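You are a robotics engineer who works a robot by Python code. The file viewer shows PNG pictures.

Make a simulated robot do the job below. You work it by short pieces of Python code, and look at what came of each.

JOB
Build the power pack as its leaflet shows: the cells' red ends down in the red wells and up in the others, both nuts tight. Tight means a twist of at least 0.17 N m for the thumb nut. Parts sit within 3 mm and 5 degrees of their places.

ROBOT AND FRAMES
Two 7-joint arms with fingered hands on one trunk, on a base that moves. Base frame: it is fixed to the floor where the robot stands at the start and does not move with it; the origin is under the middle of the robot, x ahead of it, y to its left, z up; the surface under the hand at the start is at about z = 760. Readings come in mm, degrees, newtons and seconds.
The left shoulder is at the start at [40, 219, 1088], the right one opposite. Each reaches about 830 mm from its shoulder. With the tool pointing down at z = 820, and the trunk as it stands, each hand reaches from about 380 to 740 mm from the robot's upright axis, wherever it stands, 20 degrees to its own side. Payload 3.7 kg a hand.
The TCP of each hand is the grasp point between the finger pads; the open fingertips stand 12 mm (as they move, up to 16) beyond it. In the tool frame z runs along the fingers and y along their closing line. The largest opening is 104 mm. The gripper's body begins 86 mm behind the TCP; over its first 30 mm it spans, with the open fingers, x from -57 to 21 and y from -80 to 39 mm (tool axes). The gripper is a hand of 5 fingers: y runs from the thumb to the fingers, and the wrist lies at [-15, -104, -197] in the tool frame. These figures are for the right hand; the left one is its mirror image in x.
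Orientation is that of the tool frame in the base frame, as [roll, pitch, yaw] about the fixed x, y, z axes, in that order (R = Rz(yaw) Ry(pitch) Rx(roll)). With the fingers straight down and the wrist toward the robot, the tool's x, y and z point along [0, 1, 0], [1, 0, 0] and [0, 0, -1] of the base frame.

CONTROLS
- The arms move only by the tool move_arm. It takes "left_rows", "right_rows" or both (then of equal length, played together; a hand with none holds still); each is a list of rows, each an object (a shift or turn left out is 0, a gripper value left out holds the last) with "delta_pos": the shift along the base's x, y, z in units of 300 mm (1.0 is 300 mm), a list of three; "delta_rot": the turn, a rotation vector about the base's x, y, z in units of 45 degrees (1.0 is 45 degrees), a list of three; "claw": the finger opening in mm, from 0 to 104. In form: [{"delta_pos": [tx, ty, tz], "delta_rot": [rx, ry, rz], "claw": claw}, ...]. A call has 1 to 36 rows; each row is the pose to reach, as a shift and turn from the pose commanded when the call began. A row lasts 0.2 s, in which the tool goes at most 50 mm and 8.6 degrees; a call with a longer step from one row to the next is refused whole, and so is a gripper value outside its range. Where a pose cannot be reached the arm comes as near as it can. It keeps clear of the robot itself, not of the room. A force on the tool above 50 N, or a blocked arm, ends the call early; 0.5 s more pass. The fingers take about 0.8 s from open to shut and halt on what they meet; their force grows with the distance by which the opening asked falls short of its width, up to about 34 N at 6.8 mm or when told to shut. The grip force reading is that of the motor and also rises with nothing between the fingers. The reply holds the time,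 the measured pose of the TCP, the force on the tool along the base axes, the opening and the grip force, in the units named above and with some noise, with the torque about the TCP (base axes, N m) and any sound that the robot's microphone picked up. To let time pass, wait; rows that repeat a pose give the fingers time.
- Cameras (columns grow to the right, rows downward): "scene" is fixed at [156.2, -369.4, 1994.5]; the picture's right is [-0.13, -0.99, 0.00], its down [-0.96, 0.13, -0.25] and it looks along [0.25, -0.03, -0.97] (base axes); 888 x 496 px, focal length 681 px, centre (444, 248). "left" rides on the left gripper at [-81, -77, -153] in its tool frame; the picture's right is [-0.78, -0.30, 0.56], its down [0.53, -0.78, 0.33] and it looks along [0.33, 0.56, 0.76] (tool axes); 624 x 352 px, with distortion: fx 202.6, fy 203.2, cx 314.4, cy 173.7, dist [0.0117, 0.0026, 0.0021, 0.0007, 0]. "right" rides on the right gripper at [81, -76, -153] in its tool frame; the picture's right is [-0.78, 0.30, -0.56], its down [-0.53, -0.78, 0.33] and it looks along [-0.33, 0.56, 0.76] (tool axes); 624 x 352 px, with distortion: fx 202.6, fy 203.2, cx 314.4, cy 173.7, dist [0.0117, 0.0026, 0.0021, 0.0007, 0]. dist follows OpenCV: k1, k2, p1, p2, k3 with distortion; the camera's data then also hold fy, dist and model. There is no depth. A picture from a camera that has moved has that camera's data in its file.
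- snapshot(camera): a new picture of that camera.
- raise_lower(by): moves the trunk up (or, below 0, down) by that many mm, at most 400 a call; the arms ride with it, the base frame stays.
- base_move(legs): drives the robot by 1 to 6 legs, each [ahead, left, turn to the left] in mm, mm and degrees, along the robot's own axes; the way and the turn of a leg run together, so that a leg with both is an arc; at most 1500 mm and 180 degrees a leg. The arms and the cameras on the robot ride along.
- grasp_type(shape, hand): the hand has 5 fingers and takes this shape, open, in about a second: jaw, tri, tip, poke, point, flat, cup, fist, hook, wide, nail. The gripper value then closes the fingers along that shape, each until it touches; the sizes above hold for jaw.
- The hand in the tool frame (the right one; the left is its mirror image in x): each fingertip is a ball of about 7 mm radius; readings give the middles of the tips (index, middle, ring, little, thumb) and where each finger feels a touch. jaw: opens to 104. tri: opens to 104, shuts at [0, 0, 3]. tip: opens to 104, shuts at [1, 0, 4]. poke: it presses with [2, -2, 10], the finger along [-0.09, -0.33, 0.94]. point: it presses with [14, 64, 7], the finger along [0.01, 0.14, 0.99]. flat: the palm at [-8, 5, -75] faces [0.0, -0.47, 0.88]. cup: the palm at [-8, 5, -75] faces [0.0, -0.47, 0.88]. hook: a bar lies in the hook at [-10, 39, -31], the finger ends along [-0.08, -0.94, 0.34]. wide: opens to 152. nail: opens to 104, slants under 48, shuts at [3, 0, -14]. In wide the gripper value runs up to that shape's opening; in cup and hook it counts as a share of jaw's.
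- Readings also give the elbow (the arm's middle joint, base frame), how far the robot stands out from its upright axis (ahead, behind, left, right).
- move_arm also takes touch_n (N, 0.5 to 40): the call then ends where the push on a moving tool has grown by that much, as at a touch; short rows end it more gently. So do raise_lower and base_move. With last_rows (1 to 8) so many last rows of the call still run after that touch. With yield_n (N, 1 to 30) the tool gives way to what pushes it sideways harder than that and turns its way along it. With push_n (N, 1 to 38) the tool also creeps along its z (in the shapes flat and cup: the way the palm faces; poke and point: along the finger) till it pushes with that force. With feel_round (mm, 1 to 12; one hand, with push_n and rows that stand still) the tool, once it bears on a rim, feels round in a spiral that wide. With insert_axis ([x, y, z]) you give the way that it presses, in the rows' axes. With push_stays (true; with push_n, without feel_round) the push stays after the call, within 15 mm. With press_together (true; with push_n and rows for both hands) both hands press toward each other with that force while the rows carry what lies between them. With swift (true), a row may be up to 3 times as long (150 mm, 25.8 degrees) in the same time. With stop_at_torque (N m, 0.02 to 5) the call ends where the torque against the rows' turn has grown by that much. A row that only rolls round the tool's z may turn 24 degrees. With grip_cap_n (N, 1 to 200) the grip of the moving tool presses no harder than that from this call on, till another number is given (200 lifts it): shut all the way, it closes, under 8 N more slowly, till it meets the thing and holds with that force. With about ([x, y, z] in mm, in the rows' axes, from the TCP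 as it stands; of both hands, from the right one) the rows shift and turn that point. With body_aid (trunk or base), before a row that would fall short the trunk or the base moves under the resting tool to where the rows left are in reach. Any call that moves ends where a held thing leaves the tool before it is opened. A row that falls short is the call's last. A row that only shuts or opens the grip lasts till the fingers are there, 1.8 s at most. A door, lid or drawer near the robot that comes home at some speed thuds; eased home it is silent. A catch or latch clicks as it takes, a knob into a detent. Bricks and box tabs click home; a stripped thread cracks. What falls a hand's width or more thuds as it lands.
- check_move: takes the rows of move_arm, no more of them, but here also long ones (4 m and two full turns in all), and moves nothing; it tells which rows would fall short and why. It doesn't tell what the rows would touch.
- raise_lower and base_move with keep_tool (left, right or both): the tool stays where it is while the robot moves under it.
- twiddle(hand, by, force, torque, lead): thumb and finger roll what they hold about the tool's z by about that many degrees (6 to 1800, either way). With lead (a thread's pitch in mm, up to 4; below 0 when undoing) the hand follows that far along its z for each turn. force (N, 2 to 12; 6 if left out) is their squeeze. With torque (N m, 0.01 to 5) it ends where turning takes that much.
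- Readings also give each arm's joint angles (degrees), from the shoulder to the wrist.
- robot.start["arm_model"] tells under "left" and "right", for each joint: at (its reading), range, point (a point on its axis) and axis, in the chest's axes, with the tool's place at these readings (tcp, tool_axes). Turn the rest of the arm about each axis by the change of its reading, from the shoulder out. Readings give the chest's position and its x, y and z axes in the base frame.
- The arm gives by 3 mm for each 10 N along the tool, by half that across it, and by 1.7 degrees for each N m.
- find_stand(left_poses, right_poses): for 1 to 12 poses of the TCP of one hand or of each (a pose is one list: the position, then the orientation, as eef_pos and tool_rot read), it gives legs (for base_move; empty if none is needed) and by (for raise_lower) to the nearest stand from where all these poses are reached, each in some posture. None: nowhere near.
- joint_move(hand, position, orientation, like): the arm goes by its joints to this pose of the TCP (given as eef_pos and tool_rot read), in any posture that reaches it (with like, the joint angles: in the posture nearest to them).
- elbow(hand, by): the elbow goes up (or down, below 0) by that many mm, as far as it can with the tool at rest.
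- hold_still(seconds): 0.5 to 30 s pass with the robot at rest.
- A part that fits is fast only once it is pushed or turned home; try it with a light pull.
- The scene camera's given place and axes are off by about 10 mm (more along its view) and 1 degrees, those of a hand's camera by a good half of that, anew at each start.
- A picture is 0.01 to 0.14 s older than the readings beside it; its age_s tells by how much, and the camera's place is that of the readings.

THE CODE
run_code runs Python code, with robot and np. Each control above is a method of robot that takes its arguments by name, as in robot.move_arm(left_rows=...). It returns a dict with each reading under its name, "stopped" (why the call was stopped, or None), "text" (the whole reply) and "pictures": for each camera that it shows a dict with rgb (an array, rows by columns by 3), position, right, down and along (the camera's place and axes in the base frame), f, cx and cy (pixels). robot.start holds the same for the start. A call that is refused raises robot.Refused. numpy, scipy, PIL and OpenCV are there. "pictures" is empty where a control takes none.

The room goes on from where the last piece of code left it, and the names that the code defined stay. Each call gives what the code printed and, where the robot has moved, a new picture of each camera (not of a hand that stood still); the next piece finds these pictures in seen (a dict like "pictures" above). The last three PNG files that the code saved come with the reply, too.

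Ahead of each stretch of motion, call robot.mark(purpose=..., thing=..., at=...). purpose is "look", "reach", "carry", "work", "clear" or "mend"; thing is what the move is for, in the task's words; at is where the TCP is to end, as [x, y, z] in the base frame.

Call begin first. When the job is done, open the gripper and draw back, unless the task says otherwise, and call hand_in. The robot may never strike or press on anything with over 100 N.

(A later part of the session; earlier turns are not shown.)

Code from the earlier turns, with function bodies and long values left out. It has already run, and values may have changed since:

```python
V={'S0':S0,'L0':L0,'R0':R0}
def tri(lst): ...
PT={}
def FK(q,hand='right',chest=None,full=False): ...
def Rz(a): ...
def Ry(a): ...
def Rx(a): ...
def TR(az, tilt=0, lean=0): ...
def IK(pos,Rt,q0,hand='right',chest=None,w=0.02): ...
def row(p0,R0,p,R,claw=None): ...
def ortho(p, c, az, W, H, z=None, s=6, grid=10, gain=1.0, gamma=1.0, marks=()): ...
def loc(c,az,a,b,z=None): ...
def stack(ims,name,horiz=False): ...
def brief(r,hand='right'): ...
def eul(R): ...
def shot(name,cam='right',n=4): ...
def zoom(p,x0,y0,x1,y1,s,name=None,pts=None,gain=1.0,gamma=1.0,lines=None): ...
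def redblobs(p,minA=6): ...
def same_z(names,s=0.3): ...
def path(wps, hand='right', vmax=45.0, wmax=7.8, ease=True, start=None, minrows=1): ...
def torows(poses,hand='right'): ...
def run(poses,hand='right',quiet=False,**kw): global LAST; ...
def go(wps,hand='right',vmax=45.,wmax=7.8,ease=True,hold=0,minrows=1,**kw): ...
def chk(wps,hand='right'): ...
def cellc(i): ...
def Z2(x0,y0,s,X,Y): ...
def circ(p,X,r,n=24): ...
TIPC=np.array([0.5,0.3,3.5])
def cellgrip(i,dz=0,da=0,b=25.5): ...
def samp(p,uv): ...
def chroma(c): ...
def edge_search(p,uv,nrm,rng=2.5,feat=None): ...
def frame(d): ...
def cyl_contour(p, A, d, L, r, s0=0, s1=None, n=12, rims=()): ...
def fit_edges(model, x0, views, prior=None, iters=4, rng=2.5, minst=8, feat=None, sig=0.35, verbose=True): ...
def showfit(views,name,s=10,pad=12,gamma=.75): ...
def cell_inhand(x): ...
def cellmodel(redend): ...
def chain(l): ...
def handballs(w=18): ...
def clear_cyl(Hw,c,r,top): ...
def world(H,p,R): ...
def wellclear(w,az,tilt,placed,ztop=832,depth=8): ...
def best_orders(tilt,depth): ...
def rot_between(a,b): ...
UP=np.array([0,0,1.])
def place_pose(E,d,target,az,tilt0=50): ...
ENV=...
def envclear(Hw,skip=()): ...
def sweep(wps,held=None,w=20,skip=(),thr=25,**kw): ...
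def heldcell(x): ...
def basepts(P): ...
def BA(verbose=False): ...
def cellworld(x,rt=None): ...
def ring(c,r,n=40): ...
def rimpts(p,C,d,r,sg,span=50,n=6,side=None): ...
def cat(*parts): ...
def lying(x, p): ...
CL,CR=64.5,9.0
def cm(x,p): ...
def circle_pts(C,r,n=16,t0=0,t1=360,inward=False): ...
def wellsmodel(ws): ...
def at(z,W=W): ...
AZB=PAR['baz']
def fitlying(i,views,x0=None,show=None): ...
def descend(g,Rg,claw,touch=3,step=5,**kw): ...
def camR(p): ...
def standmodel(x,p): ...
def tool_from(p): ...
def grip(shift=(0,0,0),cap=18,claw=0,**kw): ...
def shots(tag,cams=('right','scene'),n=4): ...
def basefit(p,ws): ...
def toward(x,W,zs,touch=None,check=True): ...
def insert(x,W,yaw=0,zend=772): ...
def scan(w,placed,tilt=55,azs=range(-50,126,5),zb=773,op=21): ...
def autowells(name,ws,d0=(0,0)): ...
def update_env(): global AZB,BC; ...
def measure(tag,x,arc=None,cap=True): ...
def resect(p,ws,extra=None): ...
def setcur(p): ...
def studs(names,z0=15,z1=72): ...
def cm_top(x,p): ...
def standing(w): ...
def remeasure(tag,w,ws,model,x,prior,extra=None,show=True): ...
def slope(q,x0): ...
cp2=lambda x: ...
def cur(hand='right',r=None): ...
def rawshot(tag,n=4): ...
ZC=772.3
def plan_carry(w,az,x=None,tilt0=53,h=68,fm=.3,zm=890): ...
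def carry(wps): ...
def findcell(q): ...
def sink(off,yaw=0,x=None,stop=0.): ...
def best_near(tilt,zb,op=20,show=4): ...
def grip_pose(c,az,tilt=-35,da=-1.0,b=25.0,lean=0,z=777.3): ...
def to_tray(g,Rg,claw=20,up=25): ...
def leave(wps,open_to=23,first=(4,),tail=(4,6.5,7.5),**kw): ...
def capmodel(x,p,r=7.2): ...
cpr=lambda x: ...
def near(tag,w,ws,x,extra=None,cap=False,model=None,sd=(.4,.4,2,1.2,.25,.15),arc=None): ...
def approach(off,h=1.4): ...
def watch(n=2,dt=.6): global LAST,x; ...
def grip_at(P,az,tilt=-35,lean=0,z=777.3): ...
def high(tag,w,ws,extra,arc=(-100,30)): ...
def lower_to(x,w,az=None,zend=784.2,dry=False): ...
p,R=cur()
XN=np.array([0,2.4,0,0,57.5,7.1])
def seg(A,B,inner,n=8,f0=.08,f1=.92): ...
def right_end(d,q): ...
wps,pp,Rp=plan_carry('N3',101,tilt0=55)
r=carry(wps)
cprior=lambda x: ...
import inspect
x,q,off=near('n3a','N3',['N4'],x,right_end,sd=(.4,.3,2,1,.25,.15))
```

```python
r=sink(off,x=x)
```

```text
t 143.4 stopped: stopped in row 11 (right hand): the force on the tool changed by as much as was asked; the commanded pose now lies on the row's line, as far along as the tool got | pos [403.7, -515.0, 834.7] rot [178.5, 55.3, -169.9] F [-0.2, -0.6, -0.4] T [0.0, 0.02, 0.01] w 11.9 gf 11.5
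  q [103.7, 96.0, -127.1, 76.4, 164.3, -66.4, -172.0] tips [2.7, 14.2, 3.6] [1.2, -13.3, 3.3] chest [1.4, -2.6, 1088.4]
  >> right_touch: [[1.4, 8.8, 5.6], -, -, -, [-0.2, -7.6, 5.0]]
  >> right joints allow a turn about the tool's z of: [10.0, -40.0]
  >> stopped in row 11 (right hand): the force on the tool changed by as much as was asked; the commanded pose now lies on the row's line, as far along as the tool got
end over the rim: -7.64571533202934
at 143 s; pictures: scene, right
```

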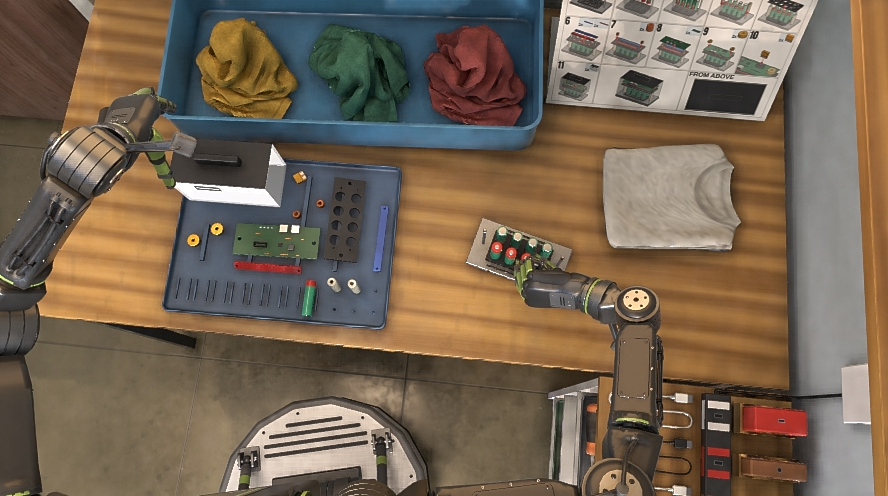

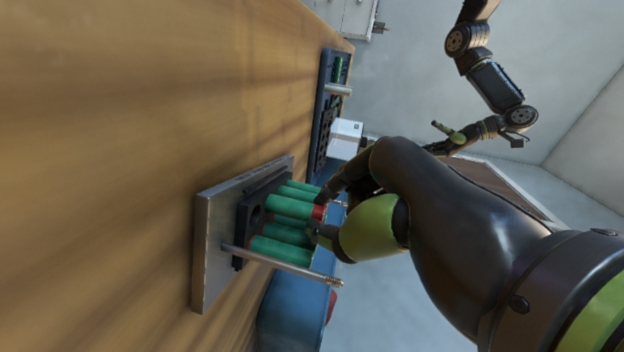

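```python
ENV['N3']=('c',PT['wN3'],9,838)
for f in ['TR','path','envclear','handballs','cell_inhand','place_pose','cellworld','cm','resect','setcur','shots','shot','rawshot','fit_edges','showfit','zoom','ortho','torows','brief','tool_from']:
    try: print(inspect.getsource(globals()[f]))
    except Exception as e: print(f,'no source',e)
print(ENV.keys()); print(TIPC,XN,CL,CR,ZC)
S=shots('s8',('scene',))[0]
c8,az8=fitlying(8,[S],[2.3,0.6,-12.7],show='a.png'); print(c8,az8)
```

```text
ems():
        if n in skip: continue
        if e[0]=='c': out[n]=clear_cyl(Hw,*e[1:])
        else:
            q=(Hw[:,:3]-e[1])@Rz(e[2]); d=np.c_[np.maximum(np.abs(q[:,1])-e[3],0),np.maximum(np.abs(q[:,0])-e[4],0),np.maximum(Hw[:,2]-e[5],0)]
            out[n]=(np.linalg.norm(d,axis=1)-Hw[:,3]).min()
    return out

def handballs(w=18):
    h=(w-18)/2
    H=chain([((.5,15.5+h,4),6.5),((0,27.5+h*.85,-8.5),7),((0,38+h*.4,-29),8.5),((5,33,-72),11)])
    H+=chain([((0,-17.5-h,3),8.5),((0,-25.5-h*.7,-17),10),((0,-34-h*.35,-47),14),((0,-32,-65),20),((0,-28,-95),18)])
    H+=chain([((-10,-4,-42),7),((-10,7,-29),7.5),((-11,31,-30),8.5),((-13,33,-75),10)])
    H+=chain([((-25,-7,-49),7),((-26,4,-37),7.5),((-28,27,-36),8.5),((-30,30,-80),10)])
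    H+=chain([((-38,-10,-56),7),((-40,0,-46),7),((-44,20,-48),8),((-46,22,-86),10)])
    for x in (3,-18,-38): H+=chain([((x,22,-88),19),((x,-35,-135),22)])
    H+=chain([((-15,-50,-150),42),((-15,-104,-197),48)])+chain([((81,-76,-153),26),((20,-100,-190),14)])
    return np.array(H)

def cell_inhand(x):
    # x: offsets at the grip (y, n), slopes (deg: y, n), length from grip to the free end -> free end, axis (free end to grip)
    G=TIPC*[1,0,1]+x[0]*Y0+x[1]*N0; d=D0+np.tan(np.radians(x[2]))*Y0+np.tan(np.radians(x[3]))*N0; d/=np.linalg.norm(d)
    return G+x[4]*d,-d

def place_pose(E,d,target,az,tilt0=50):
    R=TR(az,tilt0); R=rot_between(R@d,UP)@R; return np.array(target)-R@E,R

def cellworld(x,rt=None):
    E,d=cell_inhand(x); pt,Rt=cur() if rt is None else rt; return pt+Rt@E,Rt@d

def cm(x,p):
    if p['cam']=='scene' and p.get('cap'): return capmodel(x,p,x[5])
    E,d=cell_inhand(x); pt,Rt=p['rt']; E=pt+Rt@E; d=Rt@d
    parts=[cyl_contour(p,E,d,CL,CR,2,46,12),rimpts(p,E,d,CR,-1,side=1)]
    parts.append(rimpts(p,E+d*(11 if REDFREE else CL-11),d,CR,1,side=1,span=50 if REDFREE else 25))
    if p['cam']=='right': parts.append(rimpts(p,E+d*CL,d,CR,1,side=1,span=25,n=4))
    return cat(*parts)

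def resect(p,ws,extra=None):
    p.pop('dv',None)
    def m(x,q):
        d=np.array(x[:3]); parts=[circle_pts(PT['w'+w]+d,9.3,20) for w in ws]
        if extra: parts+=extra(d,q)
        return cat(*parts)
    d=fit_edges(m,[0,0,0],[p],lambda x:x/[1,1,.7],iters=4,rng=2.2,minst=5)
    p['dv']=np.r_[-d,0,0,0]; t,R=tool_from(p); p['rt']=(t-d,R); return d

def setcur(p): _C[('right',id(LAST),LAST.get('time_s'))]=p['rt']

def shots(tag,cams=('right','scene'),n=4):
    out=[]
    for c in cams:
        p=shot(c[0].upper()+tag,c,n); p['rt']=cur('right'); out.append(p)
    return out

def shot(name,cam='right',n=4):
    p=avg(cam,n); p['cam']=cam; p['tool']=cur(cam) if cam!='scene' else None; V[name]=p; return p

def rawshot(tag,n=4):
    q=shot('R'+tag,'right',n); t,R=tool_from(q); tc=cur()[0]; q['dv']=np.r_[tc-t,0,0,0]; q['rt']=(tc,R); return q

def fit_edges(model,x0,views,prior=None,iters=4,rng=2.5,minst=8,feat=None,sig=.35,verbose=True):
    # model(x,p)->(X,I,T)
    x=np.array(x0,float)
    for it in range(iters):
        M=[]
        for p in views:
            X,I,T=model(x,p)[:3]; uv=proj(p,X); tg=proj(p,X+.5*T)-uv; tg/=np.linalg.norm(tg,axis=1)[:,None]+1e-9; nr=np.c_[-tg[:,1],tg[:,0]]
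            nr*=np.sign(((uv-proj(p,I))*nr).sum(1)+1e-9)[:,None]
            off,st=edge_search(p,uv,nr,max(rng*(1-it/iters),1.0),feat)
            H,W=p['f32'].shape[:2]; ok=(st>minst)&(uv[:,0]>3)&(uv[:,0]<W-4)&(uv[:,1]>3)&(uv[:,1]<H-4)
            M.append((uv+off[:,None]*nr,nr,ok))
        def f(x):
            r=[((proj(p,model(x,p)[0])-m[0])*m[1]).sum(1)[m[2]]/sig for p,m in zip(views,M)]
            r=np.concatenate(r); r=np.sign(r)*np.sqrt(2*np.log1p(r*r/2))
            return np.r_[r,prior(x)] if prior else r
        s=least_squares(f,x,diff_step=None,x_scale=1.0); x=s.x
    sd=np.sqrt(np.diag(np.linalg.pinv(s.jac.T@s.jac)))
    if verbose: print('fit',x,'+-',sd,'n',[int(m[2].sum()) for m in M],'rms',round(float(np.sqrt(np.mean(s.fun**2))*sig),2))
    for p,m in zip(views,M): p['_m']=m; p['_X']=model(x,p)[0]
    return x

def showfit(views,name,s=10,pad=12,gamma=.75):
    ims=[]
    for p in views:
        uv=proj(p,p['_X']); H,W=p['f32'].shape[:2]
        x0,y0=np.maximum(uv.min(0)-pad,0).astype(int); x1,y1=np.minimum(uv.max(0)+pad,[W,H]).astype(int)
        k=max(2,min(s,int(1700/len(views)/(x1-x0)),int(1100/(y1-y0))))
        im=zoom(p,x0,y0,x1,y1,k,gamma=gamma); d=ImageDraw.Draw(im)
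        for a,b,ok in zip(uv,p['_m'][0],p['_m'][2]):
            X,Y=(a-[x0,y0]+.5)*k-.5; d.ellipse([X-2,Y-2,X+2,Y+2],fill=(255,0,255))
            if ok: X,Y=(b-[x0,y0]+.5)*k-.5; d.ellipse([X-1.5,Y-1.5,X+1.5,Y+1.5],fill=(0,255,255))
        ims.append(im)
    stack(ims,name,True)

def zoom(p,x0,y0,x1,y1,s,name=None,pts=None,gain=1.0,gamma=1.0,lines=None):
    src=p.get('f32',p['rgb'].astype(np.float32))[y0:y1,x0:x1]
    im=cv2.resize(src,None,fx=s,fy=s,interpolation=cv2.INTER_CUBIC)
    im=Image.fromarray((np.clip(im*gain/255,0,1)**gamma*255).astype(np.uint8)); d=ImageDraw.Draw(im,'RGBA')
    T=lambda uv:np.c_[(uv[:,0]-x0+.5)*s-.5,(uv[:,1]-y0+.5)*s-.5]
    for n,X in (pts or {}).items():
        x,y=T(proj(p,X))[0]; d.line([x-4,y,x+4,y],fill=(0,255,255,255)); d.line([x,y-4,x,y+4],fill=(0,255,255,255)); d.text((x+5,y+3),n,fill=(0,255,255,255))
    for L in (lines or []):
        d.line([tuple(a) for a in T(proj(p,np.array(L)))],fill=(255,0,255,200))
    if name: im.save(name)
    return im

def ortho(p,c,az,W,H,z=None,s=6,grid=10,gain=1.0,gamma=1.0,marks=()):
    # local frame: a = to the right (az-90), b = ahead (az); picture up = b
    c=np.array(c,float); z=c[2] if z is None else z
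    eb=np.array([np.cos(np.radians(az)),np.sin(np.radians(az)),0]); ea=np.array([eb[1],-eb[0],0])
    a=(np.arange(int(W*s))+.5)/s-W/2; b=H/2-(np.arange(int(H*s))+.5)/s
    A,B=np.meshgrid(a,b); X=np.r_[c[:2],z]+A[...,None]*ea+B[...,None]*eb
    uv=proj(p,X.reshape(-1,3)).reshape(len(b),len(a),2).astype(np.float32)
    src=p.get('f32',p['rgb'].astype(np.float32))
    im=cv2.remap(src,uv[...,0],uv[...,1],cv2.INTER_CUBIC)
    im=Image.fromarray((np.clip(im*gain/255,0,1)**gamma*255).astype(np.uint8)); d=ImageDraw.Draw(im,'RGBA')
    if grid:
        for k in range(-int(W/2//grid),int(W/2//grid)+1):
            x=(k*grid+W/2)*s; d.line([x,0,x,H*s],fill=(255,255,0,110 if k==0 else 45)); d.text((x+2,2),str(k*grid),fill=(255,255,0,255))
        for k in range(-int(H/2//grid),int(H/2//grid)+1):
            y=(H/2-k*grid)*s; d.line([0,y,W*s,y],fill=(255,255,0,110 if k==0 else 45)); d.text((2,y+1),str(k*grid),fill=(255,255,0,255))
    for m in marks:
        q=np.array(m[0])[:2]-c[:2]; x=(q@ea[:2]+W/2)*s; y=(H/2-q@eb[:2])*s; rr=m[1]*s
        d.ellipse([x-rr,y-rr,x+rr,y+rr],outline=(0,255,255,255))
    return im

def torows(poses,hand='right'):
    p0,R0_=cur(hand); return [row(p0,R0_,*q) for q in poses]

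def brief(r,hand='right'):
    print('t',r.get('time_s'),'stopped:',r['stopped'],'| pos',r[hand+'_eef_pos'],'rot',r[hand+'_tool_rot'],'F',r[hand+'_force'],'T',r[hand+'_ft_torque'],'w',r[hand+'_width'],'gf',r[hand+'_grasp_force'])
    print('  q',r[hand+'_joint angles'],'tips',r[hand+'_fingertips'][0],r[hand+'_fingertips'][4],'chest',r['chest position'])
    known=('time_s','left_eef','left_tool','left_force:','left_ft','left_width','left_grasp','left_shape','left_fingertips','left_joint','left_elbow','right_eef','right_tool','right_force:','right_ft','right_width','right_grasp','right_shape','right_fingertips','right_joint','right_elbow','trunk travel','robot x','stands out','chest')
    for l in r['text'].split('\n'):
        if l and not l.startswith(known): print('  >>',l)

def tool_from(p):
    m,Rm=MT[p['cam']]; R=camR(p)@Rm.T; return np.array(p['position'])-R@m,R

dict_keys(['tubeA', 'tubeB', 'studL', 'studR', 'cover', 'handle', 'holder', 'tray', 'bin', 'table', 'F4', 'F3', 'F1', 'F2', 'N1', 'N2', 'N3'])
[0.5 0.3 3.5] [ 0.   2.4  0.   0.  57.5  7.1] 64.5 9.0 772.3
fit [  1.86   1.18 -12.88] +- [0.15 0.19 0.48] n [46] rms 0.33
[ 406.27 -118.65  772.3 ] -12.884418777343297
at 143 s; pictures: a.png
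```

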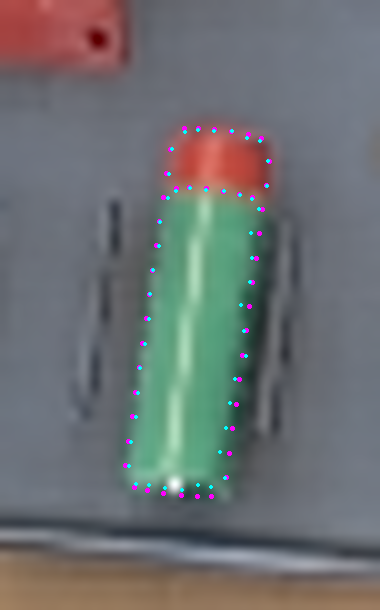

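```python
print({k:v for k,v in ENV.items()})
for lean in (0,-6,6):
    g,Rg=grip_pose(c8,az8,lean=lean)
    print(lean,g,{n:round(float(v),1) for n,v in envclear(world(handballs(24),g,Rg)).items() if v<25})
g,Rg=grip_pose(c8,az8)
wps=to_tray(g,Rg); sweep(wps,skip=('N3',)); chk(wps+[(g,Rg,20)])
scan('N4',['F1','F2','F3','F4','N1','N2','N3'])
```

```text
{'tubeA': ('c', array([ 420.5 , -169.47,  822.16]), 8, 823), 'tubeB': ('c', array([ 412.44, -204.13,  822.15]), 8, 823), 'studL': ('c', array([ 464.06, -447.72,  862.79]), 3, 863.5), 'studR': ('c', array([ 397.51, -570.76,  862.79]), 3, 863.5), 'cover': ('b', array([650.18,  -2.97, 871.72]), -12.7, 88, 44, 872), 'handle': ('b', array([650.18,  -2.97, 871.72]), -12.7, 42, 8, 897), 'holder': ('b', array([ 430.79, -509.24,    0.  ]), np.float64(-28.40948911198384), 56, 30, 782.5), 'tray': ('b', array([530., -70.,   0.]), -12.5, 215, 150, 784), 'bin': ('b', array([ 830., -250.,    0.]), -12.5, 350, 140, 880), 'table': ('b', array([ 600., -450.,    0.]), -12.5, 650, 310, 764), 'F4': ('c', array([ 424.13, -553.3 ,  782.3 ]), 9, 837.5), 'F3': ('c', array([ 437.43, -528.72,  782.3 ]), 9, 837.5), 'F1': ('c', array([ 464.02, -479.56,  782.3 ]), 9, 837.5), 'F2': ('c', array([ 450.72, -504.14,  782.3 ]), 9, 837.5), 'N1': ('c', array([ 437.44, -465.18,  782.3 ]), 9, 838), 'N2': ('c', array([ 424.14, -489.76,  782.3 ]), 9, 838), 'N3': ('c', array([ 410.85, -514.34,  782.3 ]), 9, 838)}
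0 [ 433.22 -123.79  777.28] {'tubeA': 5.0, 'tray': -9.2, 'table': 2.3}
-6 [ 433.28 -123.53  777.27] {'tubeA': 6.7, 'tray': -9.1, 'table': 1.9}
6 [ 433.16 -124.05  777.27] {'tubeA': 3.5, 'tray': -9.4, 'table': 0.2}
clear {'studR': (8.8, 0.02), 'F4': (7.0, 0.02), 'F3': (9.8, 0.02), 'N2': (6.4, 0.02), 'tubeA': (6.1, 1.0), 'tray': (7.3, 1.0)} rows 16
every row is in reach
N4 55 -50:12/-7 -45:13/-7 -40:13/-7 -35:13/-7 -30:14/-7 -25:15/-6 -20:16/-4 -15:17/-5 -10:19/-5 -5:23/-5 0:26/-5 5:24/-4 10:23/-2 15:21/-2 20:20/-4 25:18/-7 30:16/-7 35:15/-7 40:13/-7 45:11/-7 50:10/-7 55:8/-7 60:7/-7 65:5/-7 70:4/-6 75:3/-4 80:2/-3 85:1/-2 90:-1/0 95:-2/1 100:-4/2 105:-6/4 110:-7/3 115:-10/1 120:-10/0 125:-10/-2
at 143 s; pictures: scene
```

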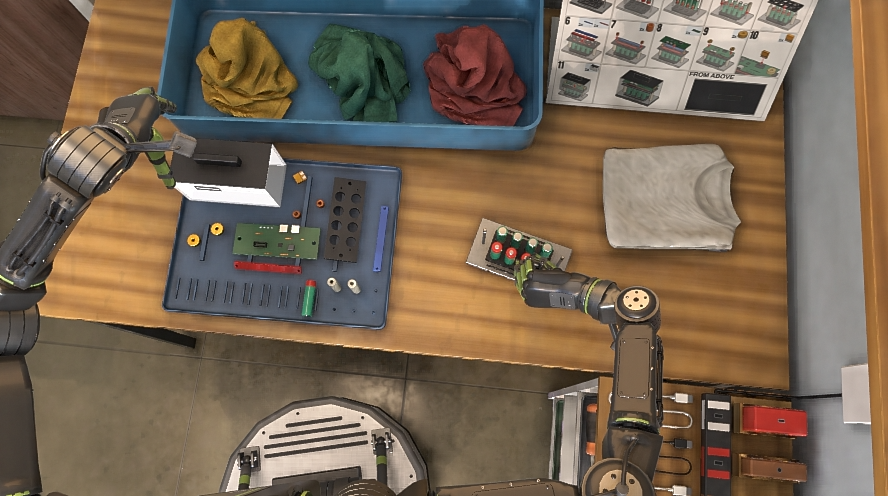

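```python
pl=['F1','F2','F3','F4','N1','N2','N3']
for tl in (45,55,65):
    for zb in (773,776.5):
        scan('N4',pl,tilt=tl,azs=[0,5,10,15,20,25,80,85,90,95,100],zb=zb,op=20)
for lean in (-12,-8):
    g,Rg=grip_pose(c8,az8,lean=lean)
    print(lean,g,{n:round(float(v),1) for n,v in envclear(world(handballs(24),g,Rg)).items() if v<25})
for az in (12,90):
    R=TR(az,55); p=np.r_[PT['wN4'][:2],773+57.5]-R@TIPC
    print(az,robot.find_stand(right_poses=[list(map(float,p))+list(map(float,eul(R)))])['text'][:300])
```

```text
N4 45 0:25/-3 5:24/-3 10:23/-2 15:21/-1 20:19/-3 25:18/-5 80:2/-3 85:1/-1 90:-1/0 95:-2/1 100:-4/2
N4 45 0:25/-1 5:24/-1 10:23/0 15:21/0 20:19/-2 25:18/-3 80:2/-3 85:1/-1 90:-1/0 95:-2/1 100:-4/2
N4 55 0:26/-5 5:24/-3 10:23/-2 15:21/-3 20:20/-5 25:18/-7 80:2/-3 85:1/-1 90:0/0 95:-2/1 100:-3/2
N4 55 0:26/-2 5:24/-2 10:23/0 15:21/-1 20:20/-3 25:18/-5 80:2/-3 85:1/-1 90:0/0 95:-2/1 100:-3/2
N4 65 0:23/-6 5:24/-3 10:23/-2 15:21/-4 20:20/-6 25:18/-7 80:2/-2 85:1/-1 90:0/0 95:-1/1 100:-3/2
N4 65 0:24/-4 5:24/-2 10:23/-1 15:21/-3 20:20/-5 25:18/-6 80:2/-2 85:1/-1 90:0/0 95:-1/1 100:-3/2
-12 [ 433.34 -123.27  777.22] {'tubeA': 8.6, 'tray': -8.9, 'table': -0.0}
-8 [ 433.3  -123.44  777.26] {'tubeA': 7.3, 'tray': -8.9, 'table': 1.2}
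12 legs: []
by: 0.0
90 legs: []
by: 0.0
at 143 s; pictures: scene
```

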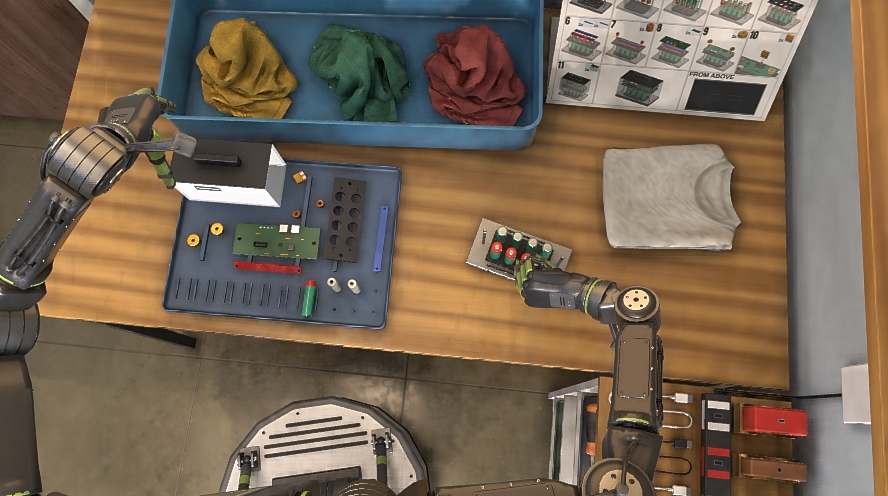

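```python
g,Rg=grip_pose(c8,az8,lean=-7)
wps=to_tray(g,Rg,up=32); sweep(wps,skip=('N3',)); t=chk(wps+[(g,Rg,20)])
assert t.startswith('every')
robot.mark(purpose='reach',thing='last cell',at=[float(v) for v in g])
r=leave(wps,open_to=21.5)
q=rawshot('c8'); S=shots('c8',('scene',))[0]
c8b,az8b=fitlying(8,[q],[1.9,1.2,-12.8],show='a.png'); print(c8b,az8b, cur()[0]-g)
zoom(q,200,60,480,300,4,'b.png',gamma=.7)
```

```text
clear {'studR': (8.8, 0.02), 'F4': (7.0, 0.02), 'F3': (9.8, 0.02), 'N2': (6.4, 0.02), 'tubeA': (8.5, 1.0), 'tray': (13.8, 1.0)} rows 16
every row is in reach
t 148.7 stopped: None | pos [432.3, -123.0, 803.2] rot [-171.6, -34.7, 162.3] F [0.2, 0.5, -0.3] T [0.02, 0.02, -0.03] w 19.4 gf 0.1
  q [87.8, 35.7, -110.2, 75.0, 141.1, -67.9, -42.6] tips [-0.7, 15.6, 3.4] [-0.7, -18.2, 3.3] chest [3.8, -0.5, 1089.9]
  >> right joints allow a turn about the tool's z of: [180.0, -60.0]
fit [  2.08  -0.69 -12.36] +- [0.09 0.12 0.29] n [41] rms 0.3
[ 404.4  -118.46  772.3 ] -12.36250905232439 [-0.7   0.93 24.77]
at 149 s; pictures: scene, right, a.png, b.png
```

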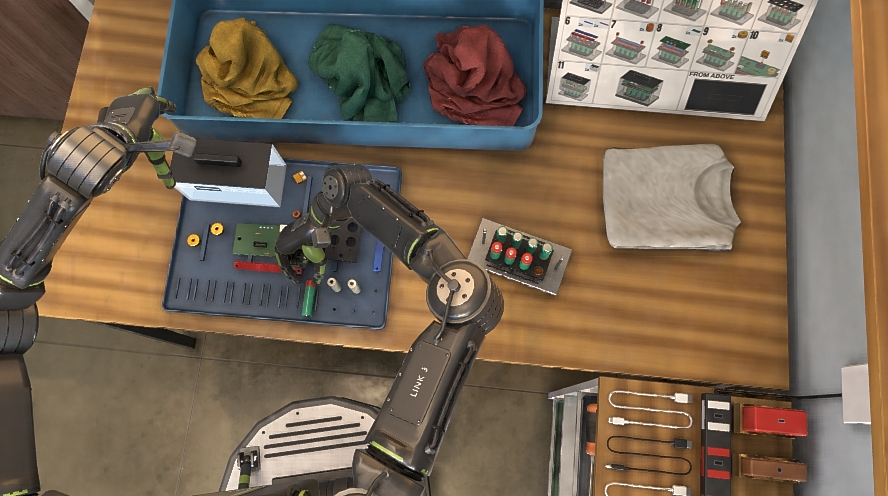

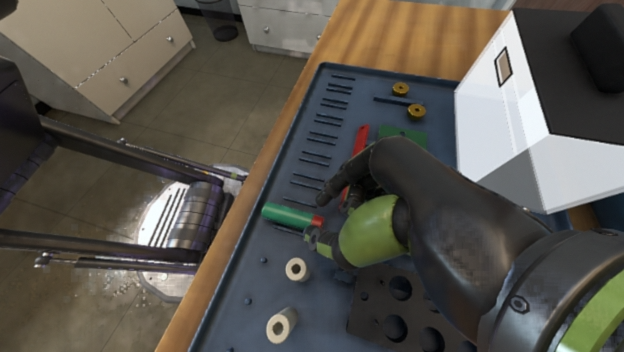

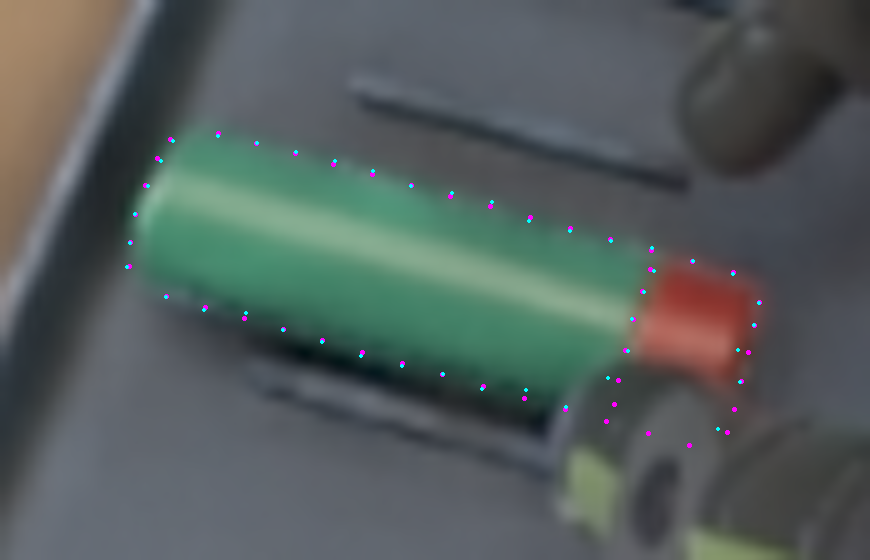

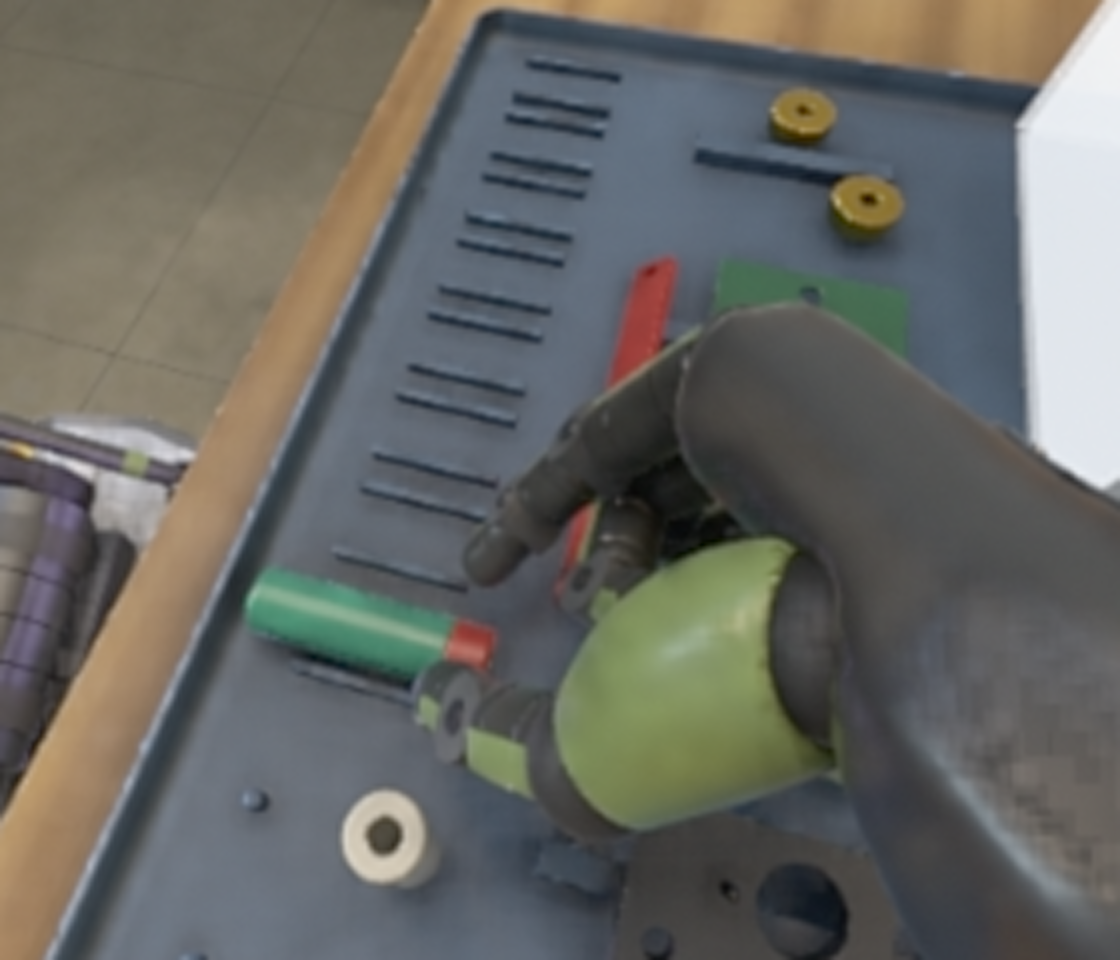

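```python
g,Rg=grip_pose(c8b*.7+c8*.3,az8b,lean=-7,b=25.5)
r=descend(g,Rg,23)
q=rawshot('c8d'); zoom(q,250,170,380,260,9,'b.png',gamma=.7)
c8c,az8c=fitlying(8,[q],[2,-.5,-12.5],show='a.png'); print(c8c,az8c,'g',grip_pose(c8c,az8c,lean=-7,b=25.5)[0]-cur()[0])
```

```text
t 150.6 stopped: stopped in row 5 (right hand): the force on the tool changed by as much as was asked; the commanded pose now lies on the row's line, as far along as the tool got | pos [433.6, -122.6, 779.0] rot [-171.1, -34.2, 162.5] F [0.1, -0.1, 1.1] T [0.02, -0.02, -0.04] w 22.6 gf 0.0
  q [85.0, 34.6, -109.8, 72.9, 139.7, -67.1, -44.4] tips [-0.2, 18.0, 3.5] [0.3, -18.6, 2.5] chest [3.6, -0.4, 1089.9]
  >> right_touch: [[-6.0, 18.8, 11.8], -, -, -, -]
  >> right joints allow a turn about the tool's z of: [180.0, -50.0]
  >> stopped in row 5 (right hand): the force on the tool changed by as much as was asked; the commanded pose now lies on the row's line, as far along as the tool got
fit [  1.75   0.93 -12.3 ] +- [0.08 0.1  0.24] n [46] rms 0.3
[ 406.05 -118.49  772.3 ] -12.301850654306955 g [-0.76 -0.24 -0.91]
at 151 s; pictures: scene, right, b.png, a.png
```

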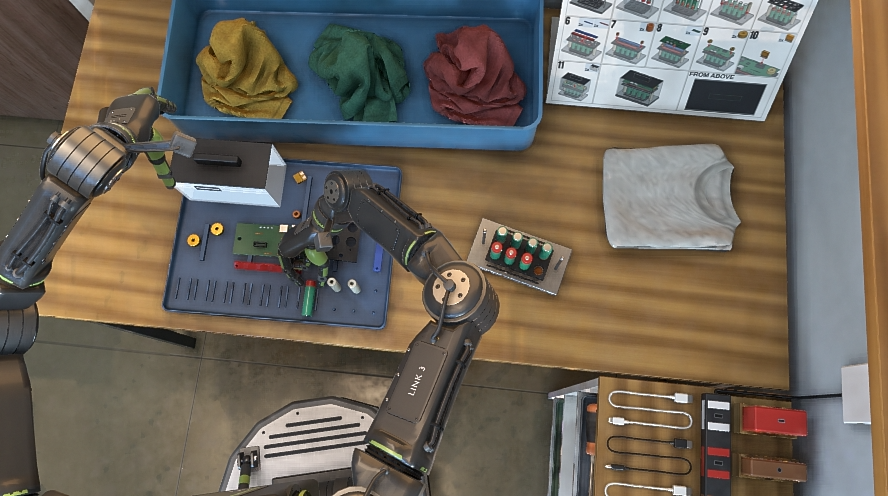

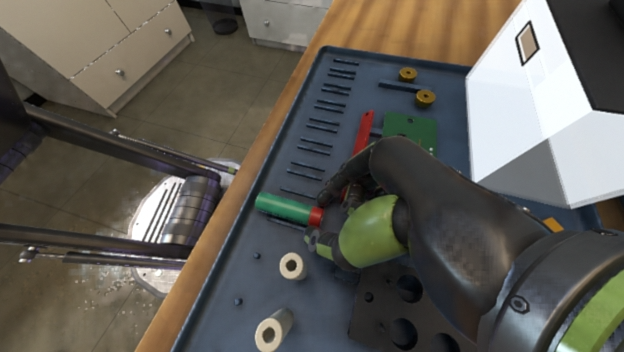

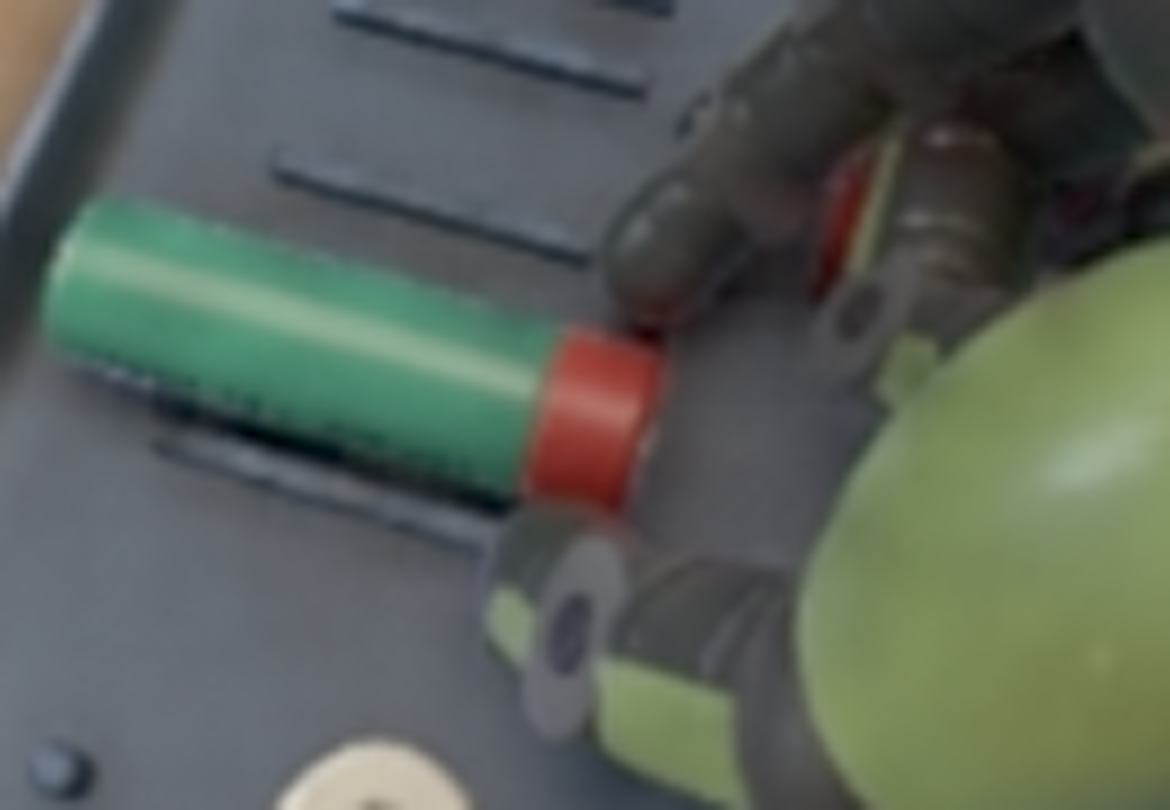

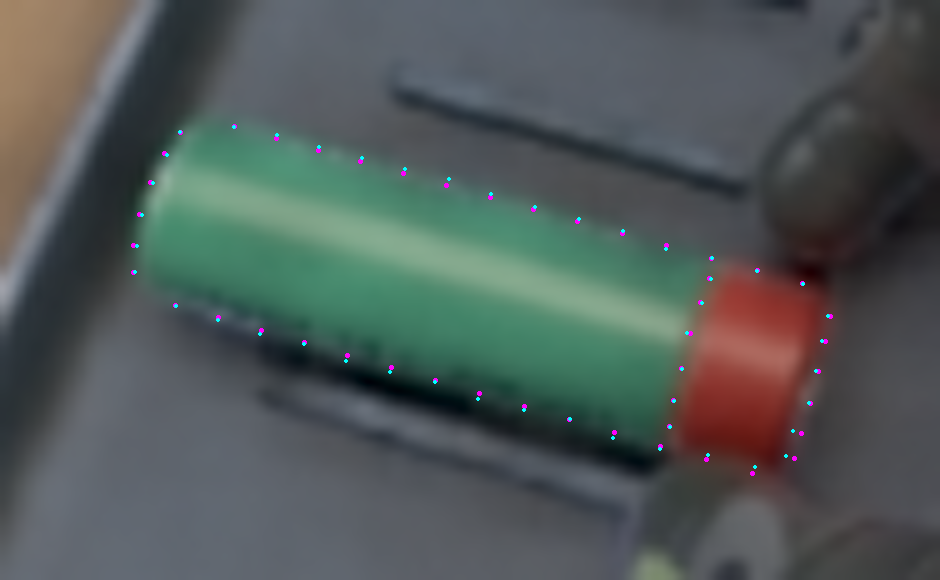

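```python
r=grip((-1.0,-0.1,0.3),cap=12)
REDFREE=False
q=rawshot('c8g'); x=findcell(q); showfit([q],'a.png')
for az in (12,90):
    wps,pp,Rp=plan_carry('N4',az,x=x); print(az,pp); 
    E,d=cell_inhand(x); held=np.array([np.r_[E+d*k,9] for k in range(5,62,6)])
    sweep(wps,held,skip=('tray','table')); chk(wps+[(pp-[0,0,78],Rp)])
```

```text
t 151.3 stopped: None | pos [432.0, -124.4, 778.3] rot [-171.1, -34.2, 162.5] F [0.2, 0.1, -0.3] T [0.02, 0.0, 0.0] w 12.2 gf 11.3
  q [85.0, 34.8, -109.9, 73.3, 139.6, -67.0, -44.3] tips [1.7, 11.6, 4.9] [-0.4, -16.9, 3.1] chest [3.7, -0.5, 1089.9]
  >> right_touch: [[0.0, 7.0, 4.9], -, -, -, [0.4, -10.5, 3.7]]
  >> right joints allow a turn about the tool's z of: [180.0, -50.0]
fit [-2.19  2.46  0.03  0.91 58.21  7.1 ] +- [0.32 0.48 0.41 0.54 0.15 0.15] n [40] rms 0.34
12 [ 398.66 -533.58  911.01]
clear {'tubeA': (6.6, 0.05), 'studR': (19.8, 0.98), 'F4': (18.7, 1.0), 'N3': (16.7, 1.0)} rows 16
every row is in reach
90 [ 392.56 -536.73  911.01]
clear {'tubeA': (5.9, 0.12), 'tubeB': (22.9, 0.25), 'studR': (19.8, 0.98), 'F4': (18.7, 1.0), 'N3': (16.7, 1.0)} rows 15
every row is in reach
at 151 s; pictures: scene, right, a.png
```

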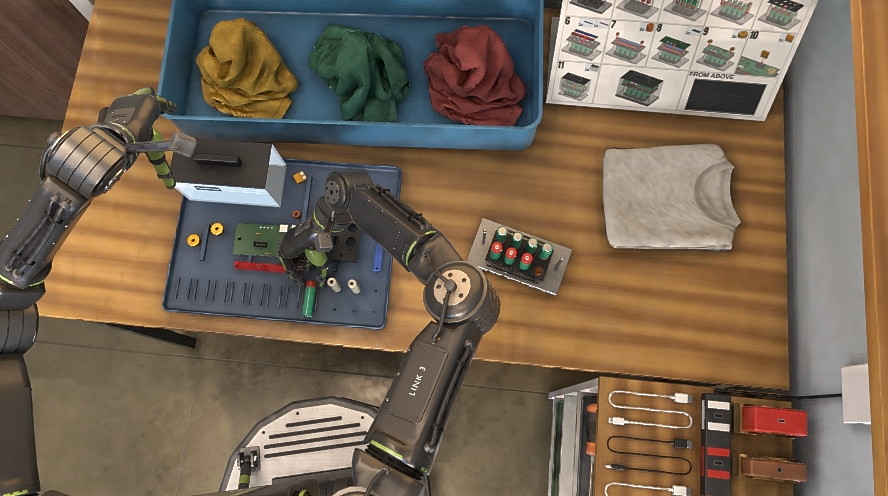

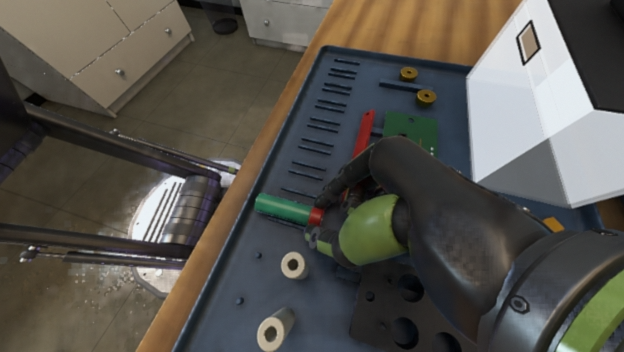

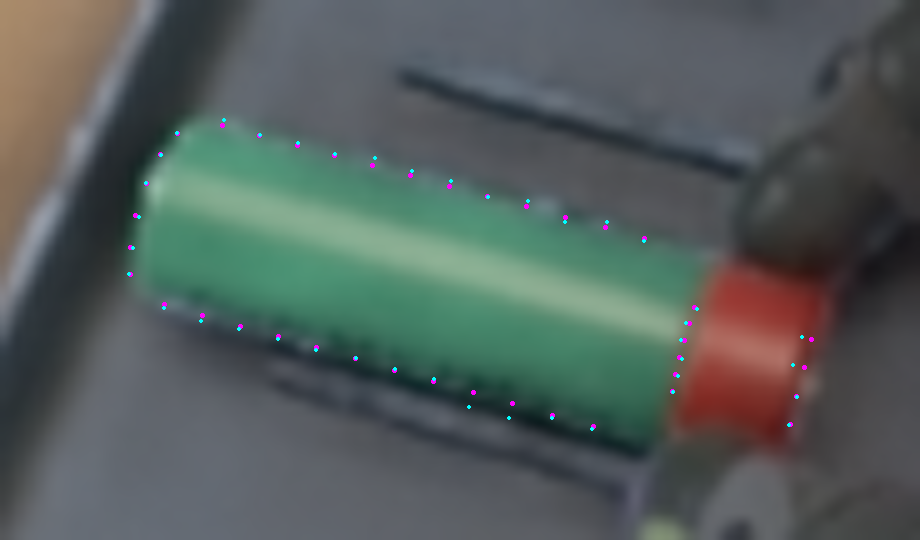

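```python
wps,pp,Rp=plan_carry('N4',12,x=x,zm=902)
wps[0]=(cur()[0]+[0,2,45],cur()[1])
sweep(wps[1:],held,skip=('tray','table'),start=wps[0][:2]); t=chk(wps+[(pp-[0,0,78],Rp)]); assert t.startswith('every')
robot.mark(purpose='carry',thing='last cell (red end up) into near well 4',at=[float(v) for v in pp-[0,0,77]])
r=carry(wps)
q=rawshot('n4h'); x=findcell(q); showfit([q],'a.png'); zoom(q,150,120,400,330,5,'b.png',gamma=.6,lines=[ring(PT['wN4'],9.4)],pts={'sR':PT['studR'],'sRb':PT['studRb'],'sL':PT['studL']})
```

```text
clear {'tubeA': (5.2, 0.03), 'studR': (19.8, 0.98), 'F4': (18.7, 1.0), 'N3': (16.7, 1.0)} rows 16
every row is in reach
t 155.4 stopped: None | pos [397.8, -532.3, 909.8] rot [-179.8, 53.9, 102.6] F [0.1, 0.8, 0.5] T [-0.04, 0.01, 0.02] w 11.9 gf 5.5
  q [117.7, 102.7, -125.2, 130.0, 20.0, -66.1, 12.9] tips [0.5, 11.5, 4.0] [1.3, -14.5, 3.2] chest [0.9, -2.1, 1091.1]
  >> right_touch: [[-0.1, 7.0, 5.1], -, -, -, [-0.2, -8.6, 3.6]]
  >> right joints allow a turn about the tool's z of: [70.0, -190.0]
fit [-1.4   2.69  0.4   7.71 56.75  7.1 ] +- [0.32 0.48 0.39 0.5  0.16 0.15] n [40] rms 0.33
at 155 s; pictures: scene, right, a.png, b.png
```

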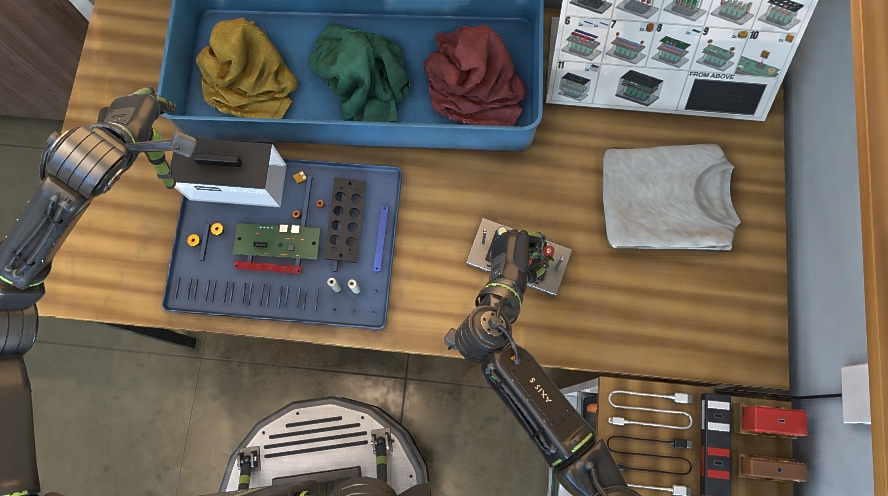

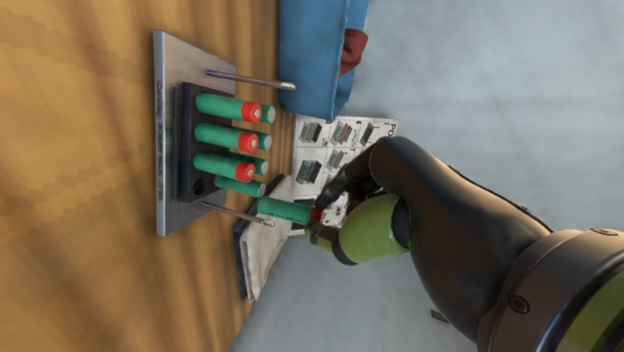

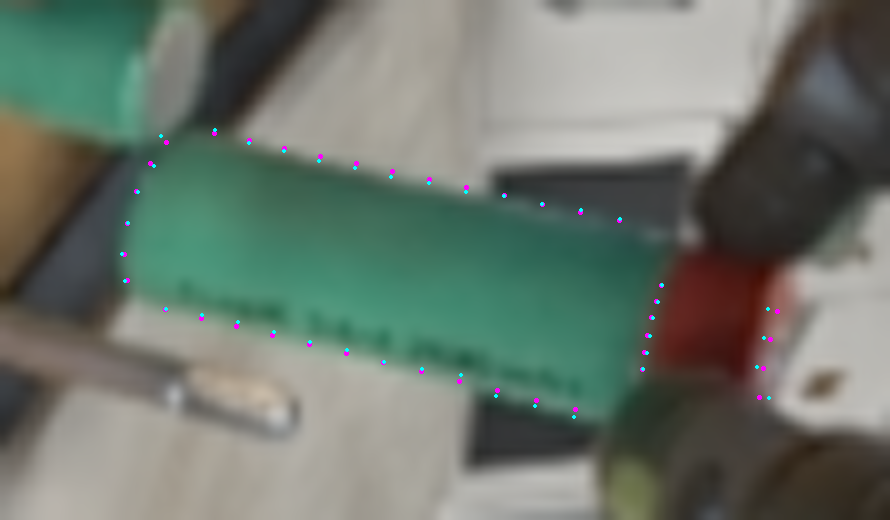

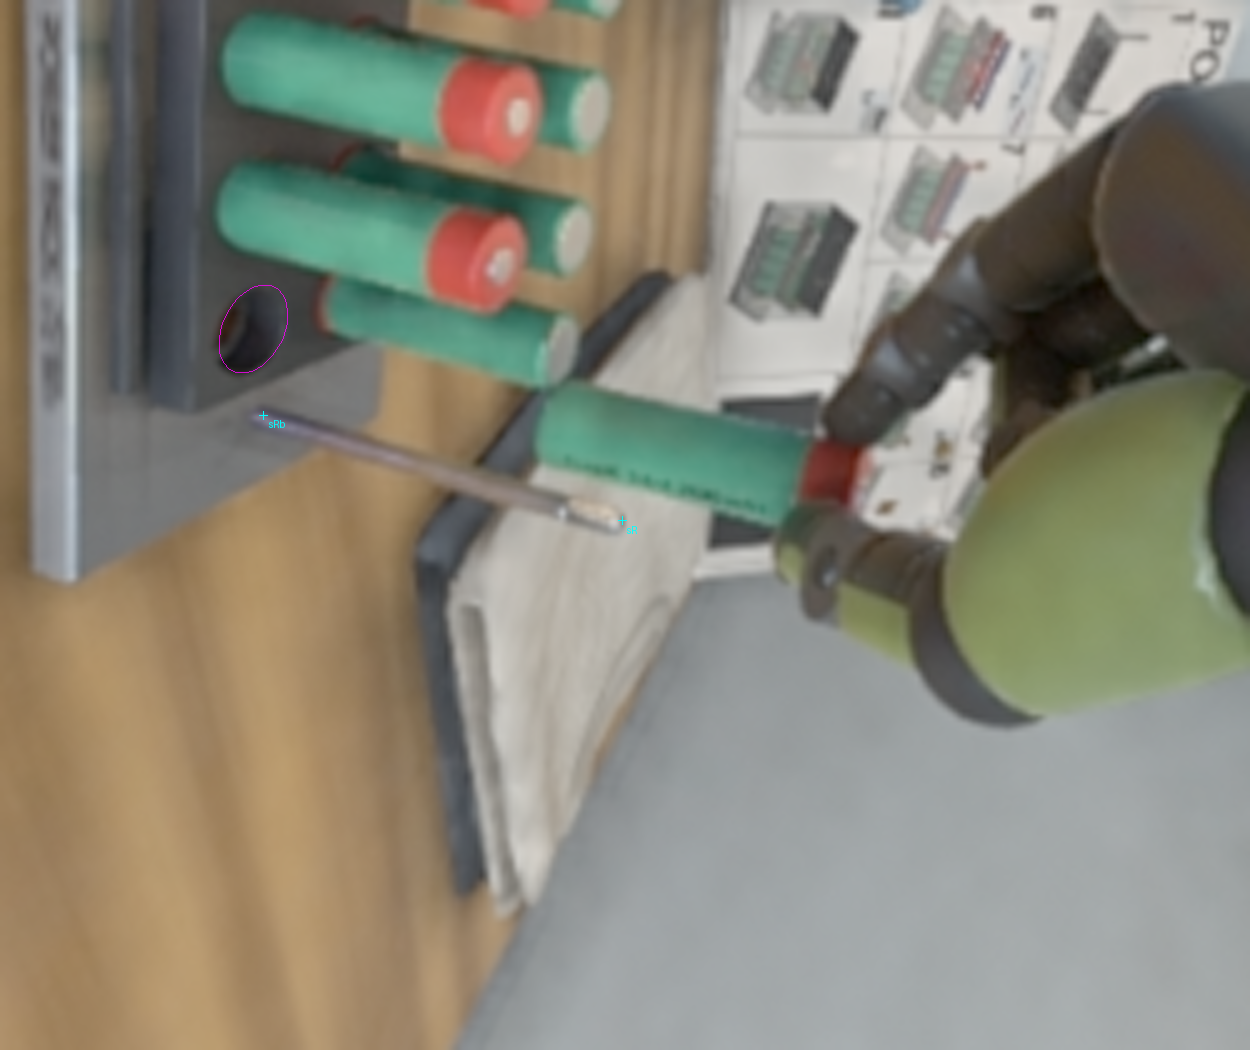

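```python
both=lambda d,q:studs(['studL','studR'],790,848)(d,q)
try:
    x=high('n4h','N4',['N4'],both,arc=(150,330))
except Exception as e:
    import traceback; traceback.print_exc()
```

```text
fit [-1.41  2.69  0.41  7.73 56.76  7.1 ] +- [0.31 0.48 0.39 0.5  0.16 0.15] n [40] rms 0.33
fit [-0.68 -0.15 -0.24] +- [0.38 0.55 0.51] n [18] rms 0.2
fit [-0.58  5.47  0.15  6.   57.34  7.1 ] +- [0.21 0.26 0.31 0.42 0.13 0.15] n [40, 10] rms 0.32
[ 3.66 -7.01 68.08] [-0.02  0.08  1.  ]
at 155 s; pictures: c.png
```

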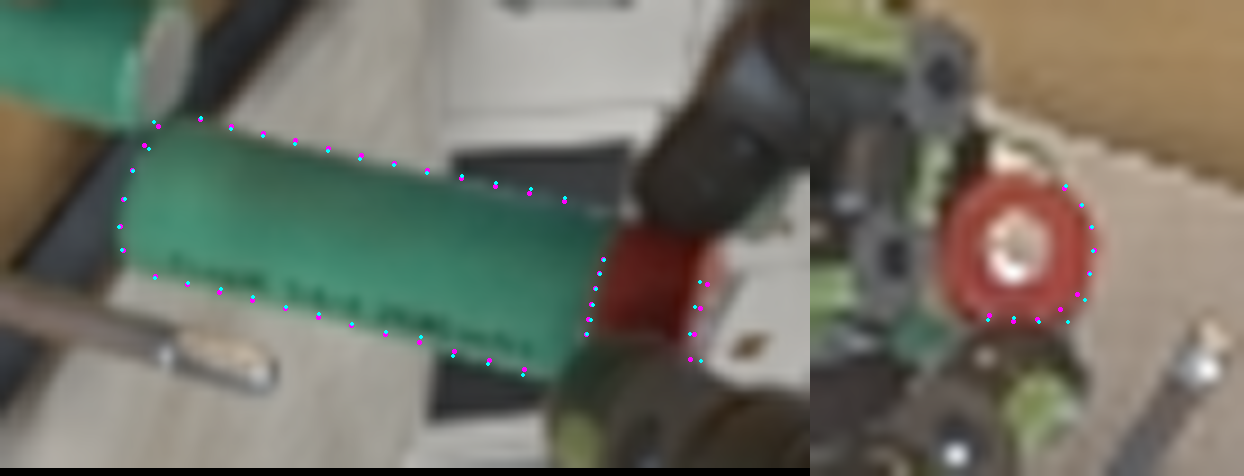

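```python
x=high('n4h','N4',['N4'],studs(['studL','studR']),arc=(170,330))
q=V['Rn4h']; resect(q,['N4'],studs(['studL','studR'])); showfit([q],'a.png')
print(q['rt'][0])
```

```text
fit [-1.37  2.69  0.38  7.77 56.76  7.1 ] +- [0.32 0.48 0.39 0.5  0.16 0.15] n [40] rms 0.33
fit [-0.67 -0.14 -0.21] +- [0.15 0.13 0.19] n [50] rms 0.28
fit [-0.51  5.57  0.1   5.97 57.36  7.1 ] +- [0.22 0.25 0.32 0.42 0.13 0.15] n [40, 10] rms 0.32
[ 3.69 -7.09 68.02] [-0.02  0.08  1.  ]
fit [-0.67 -0.14 -0.21] +- [0.15 0.13 0.19] n [50] rms 0.28
[ 399.14 -533.17  910.05]
at 155 s; pictures: c.png, a.png
```

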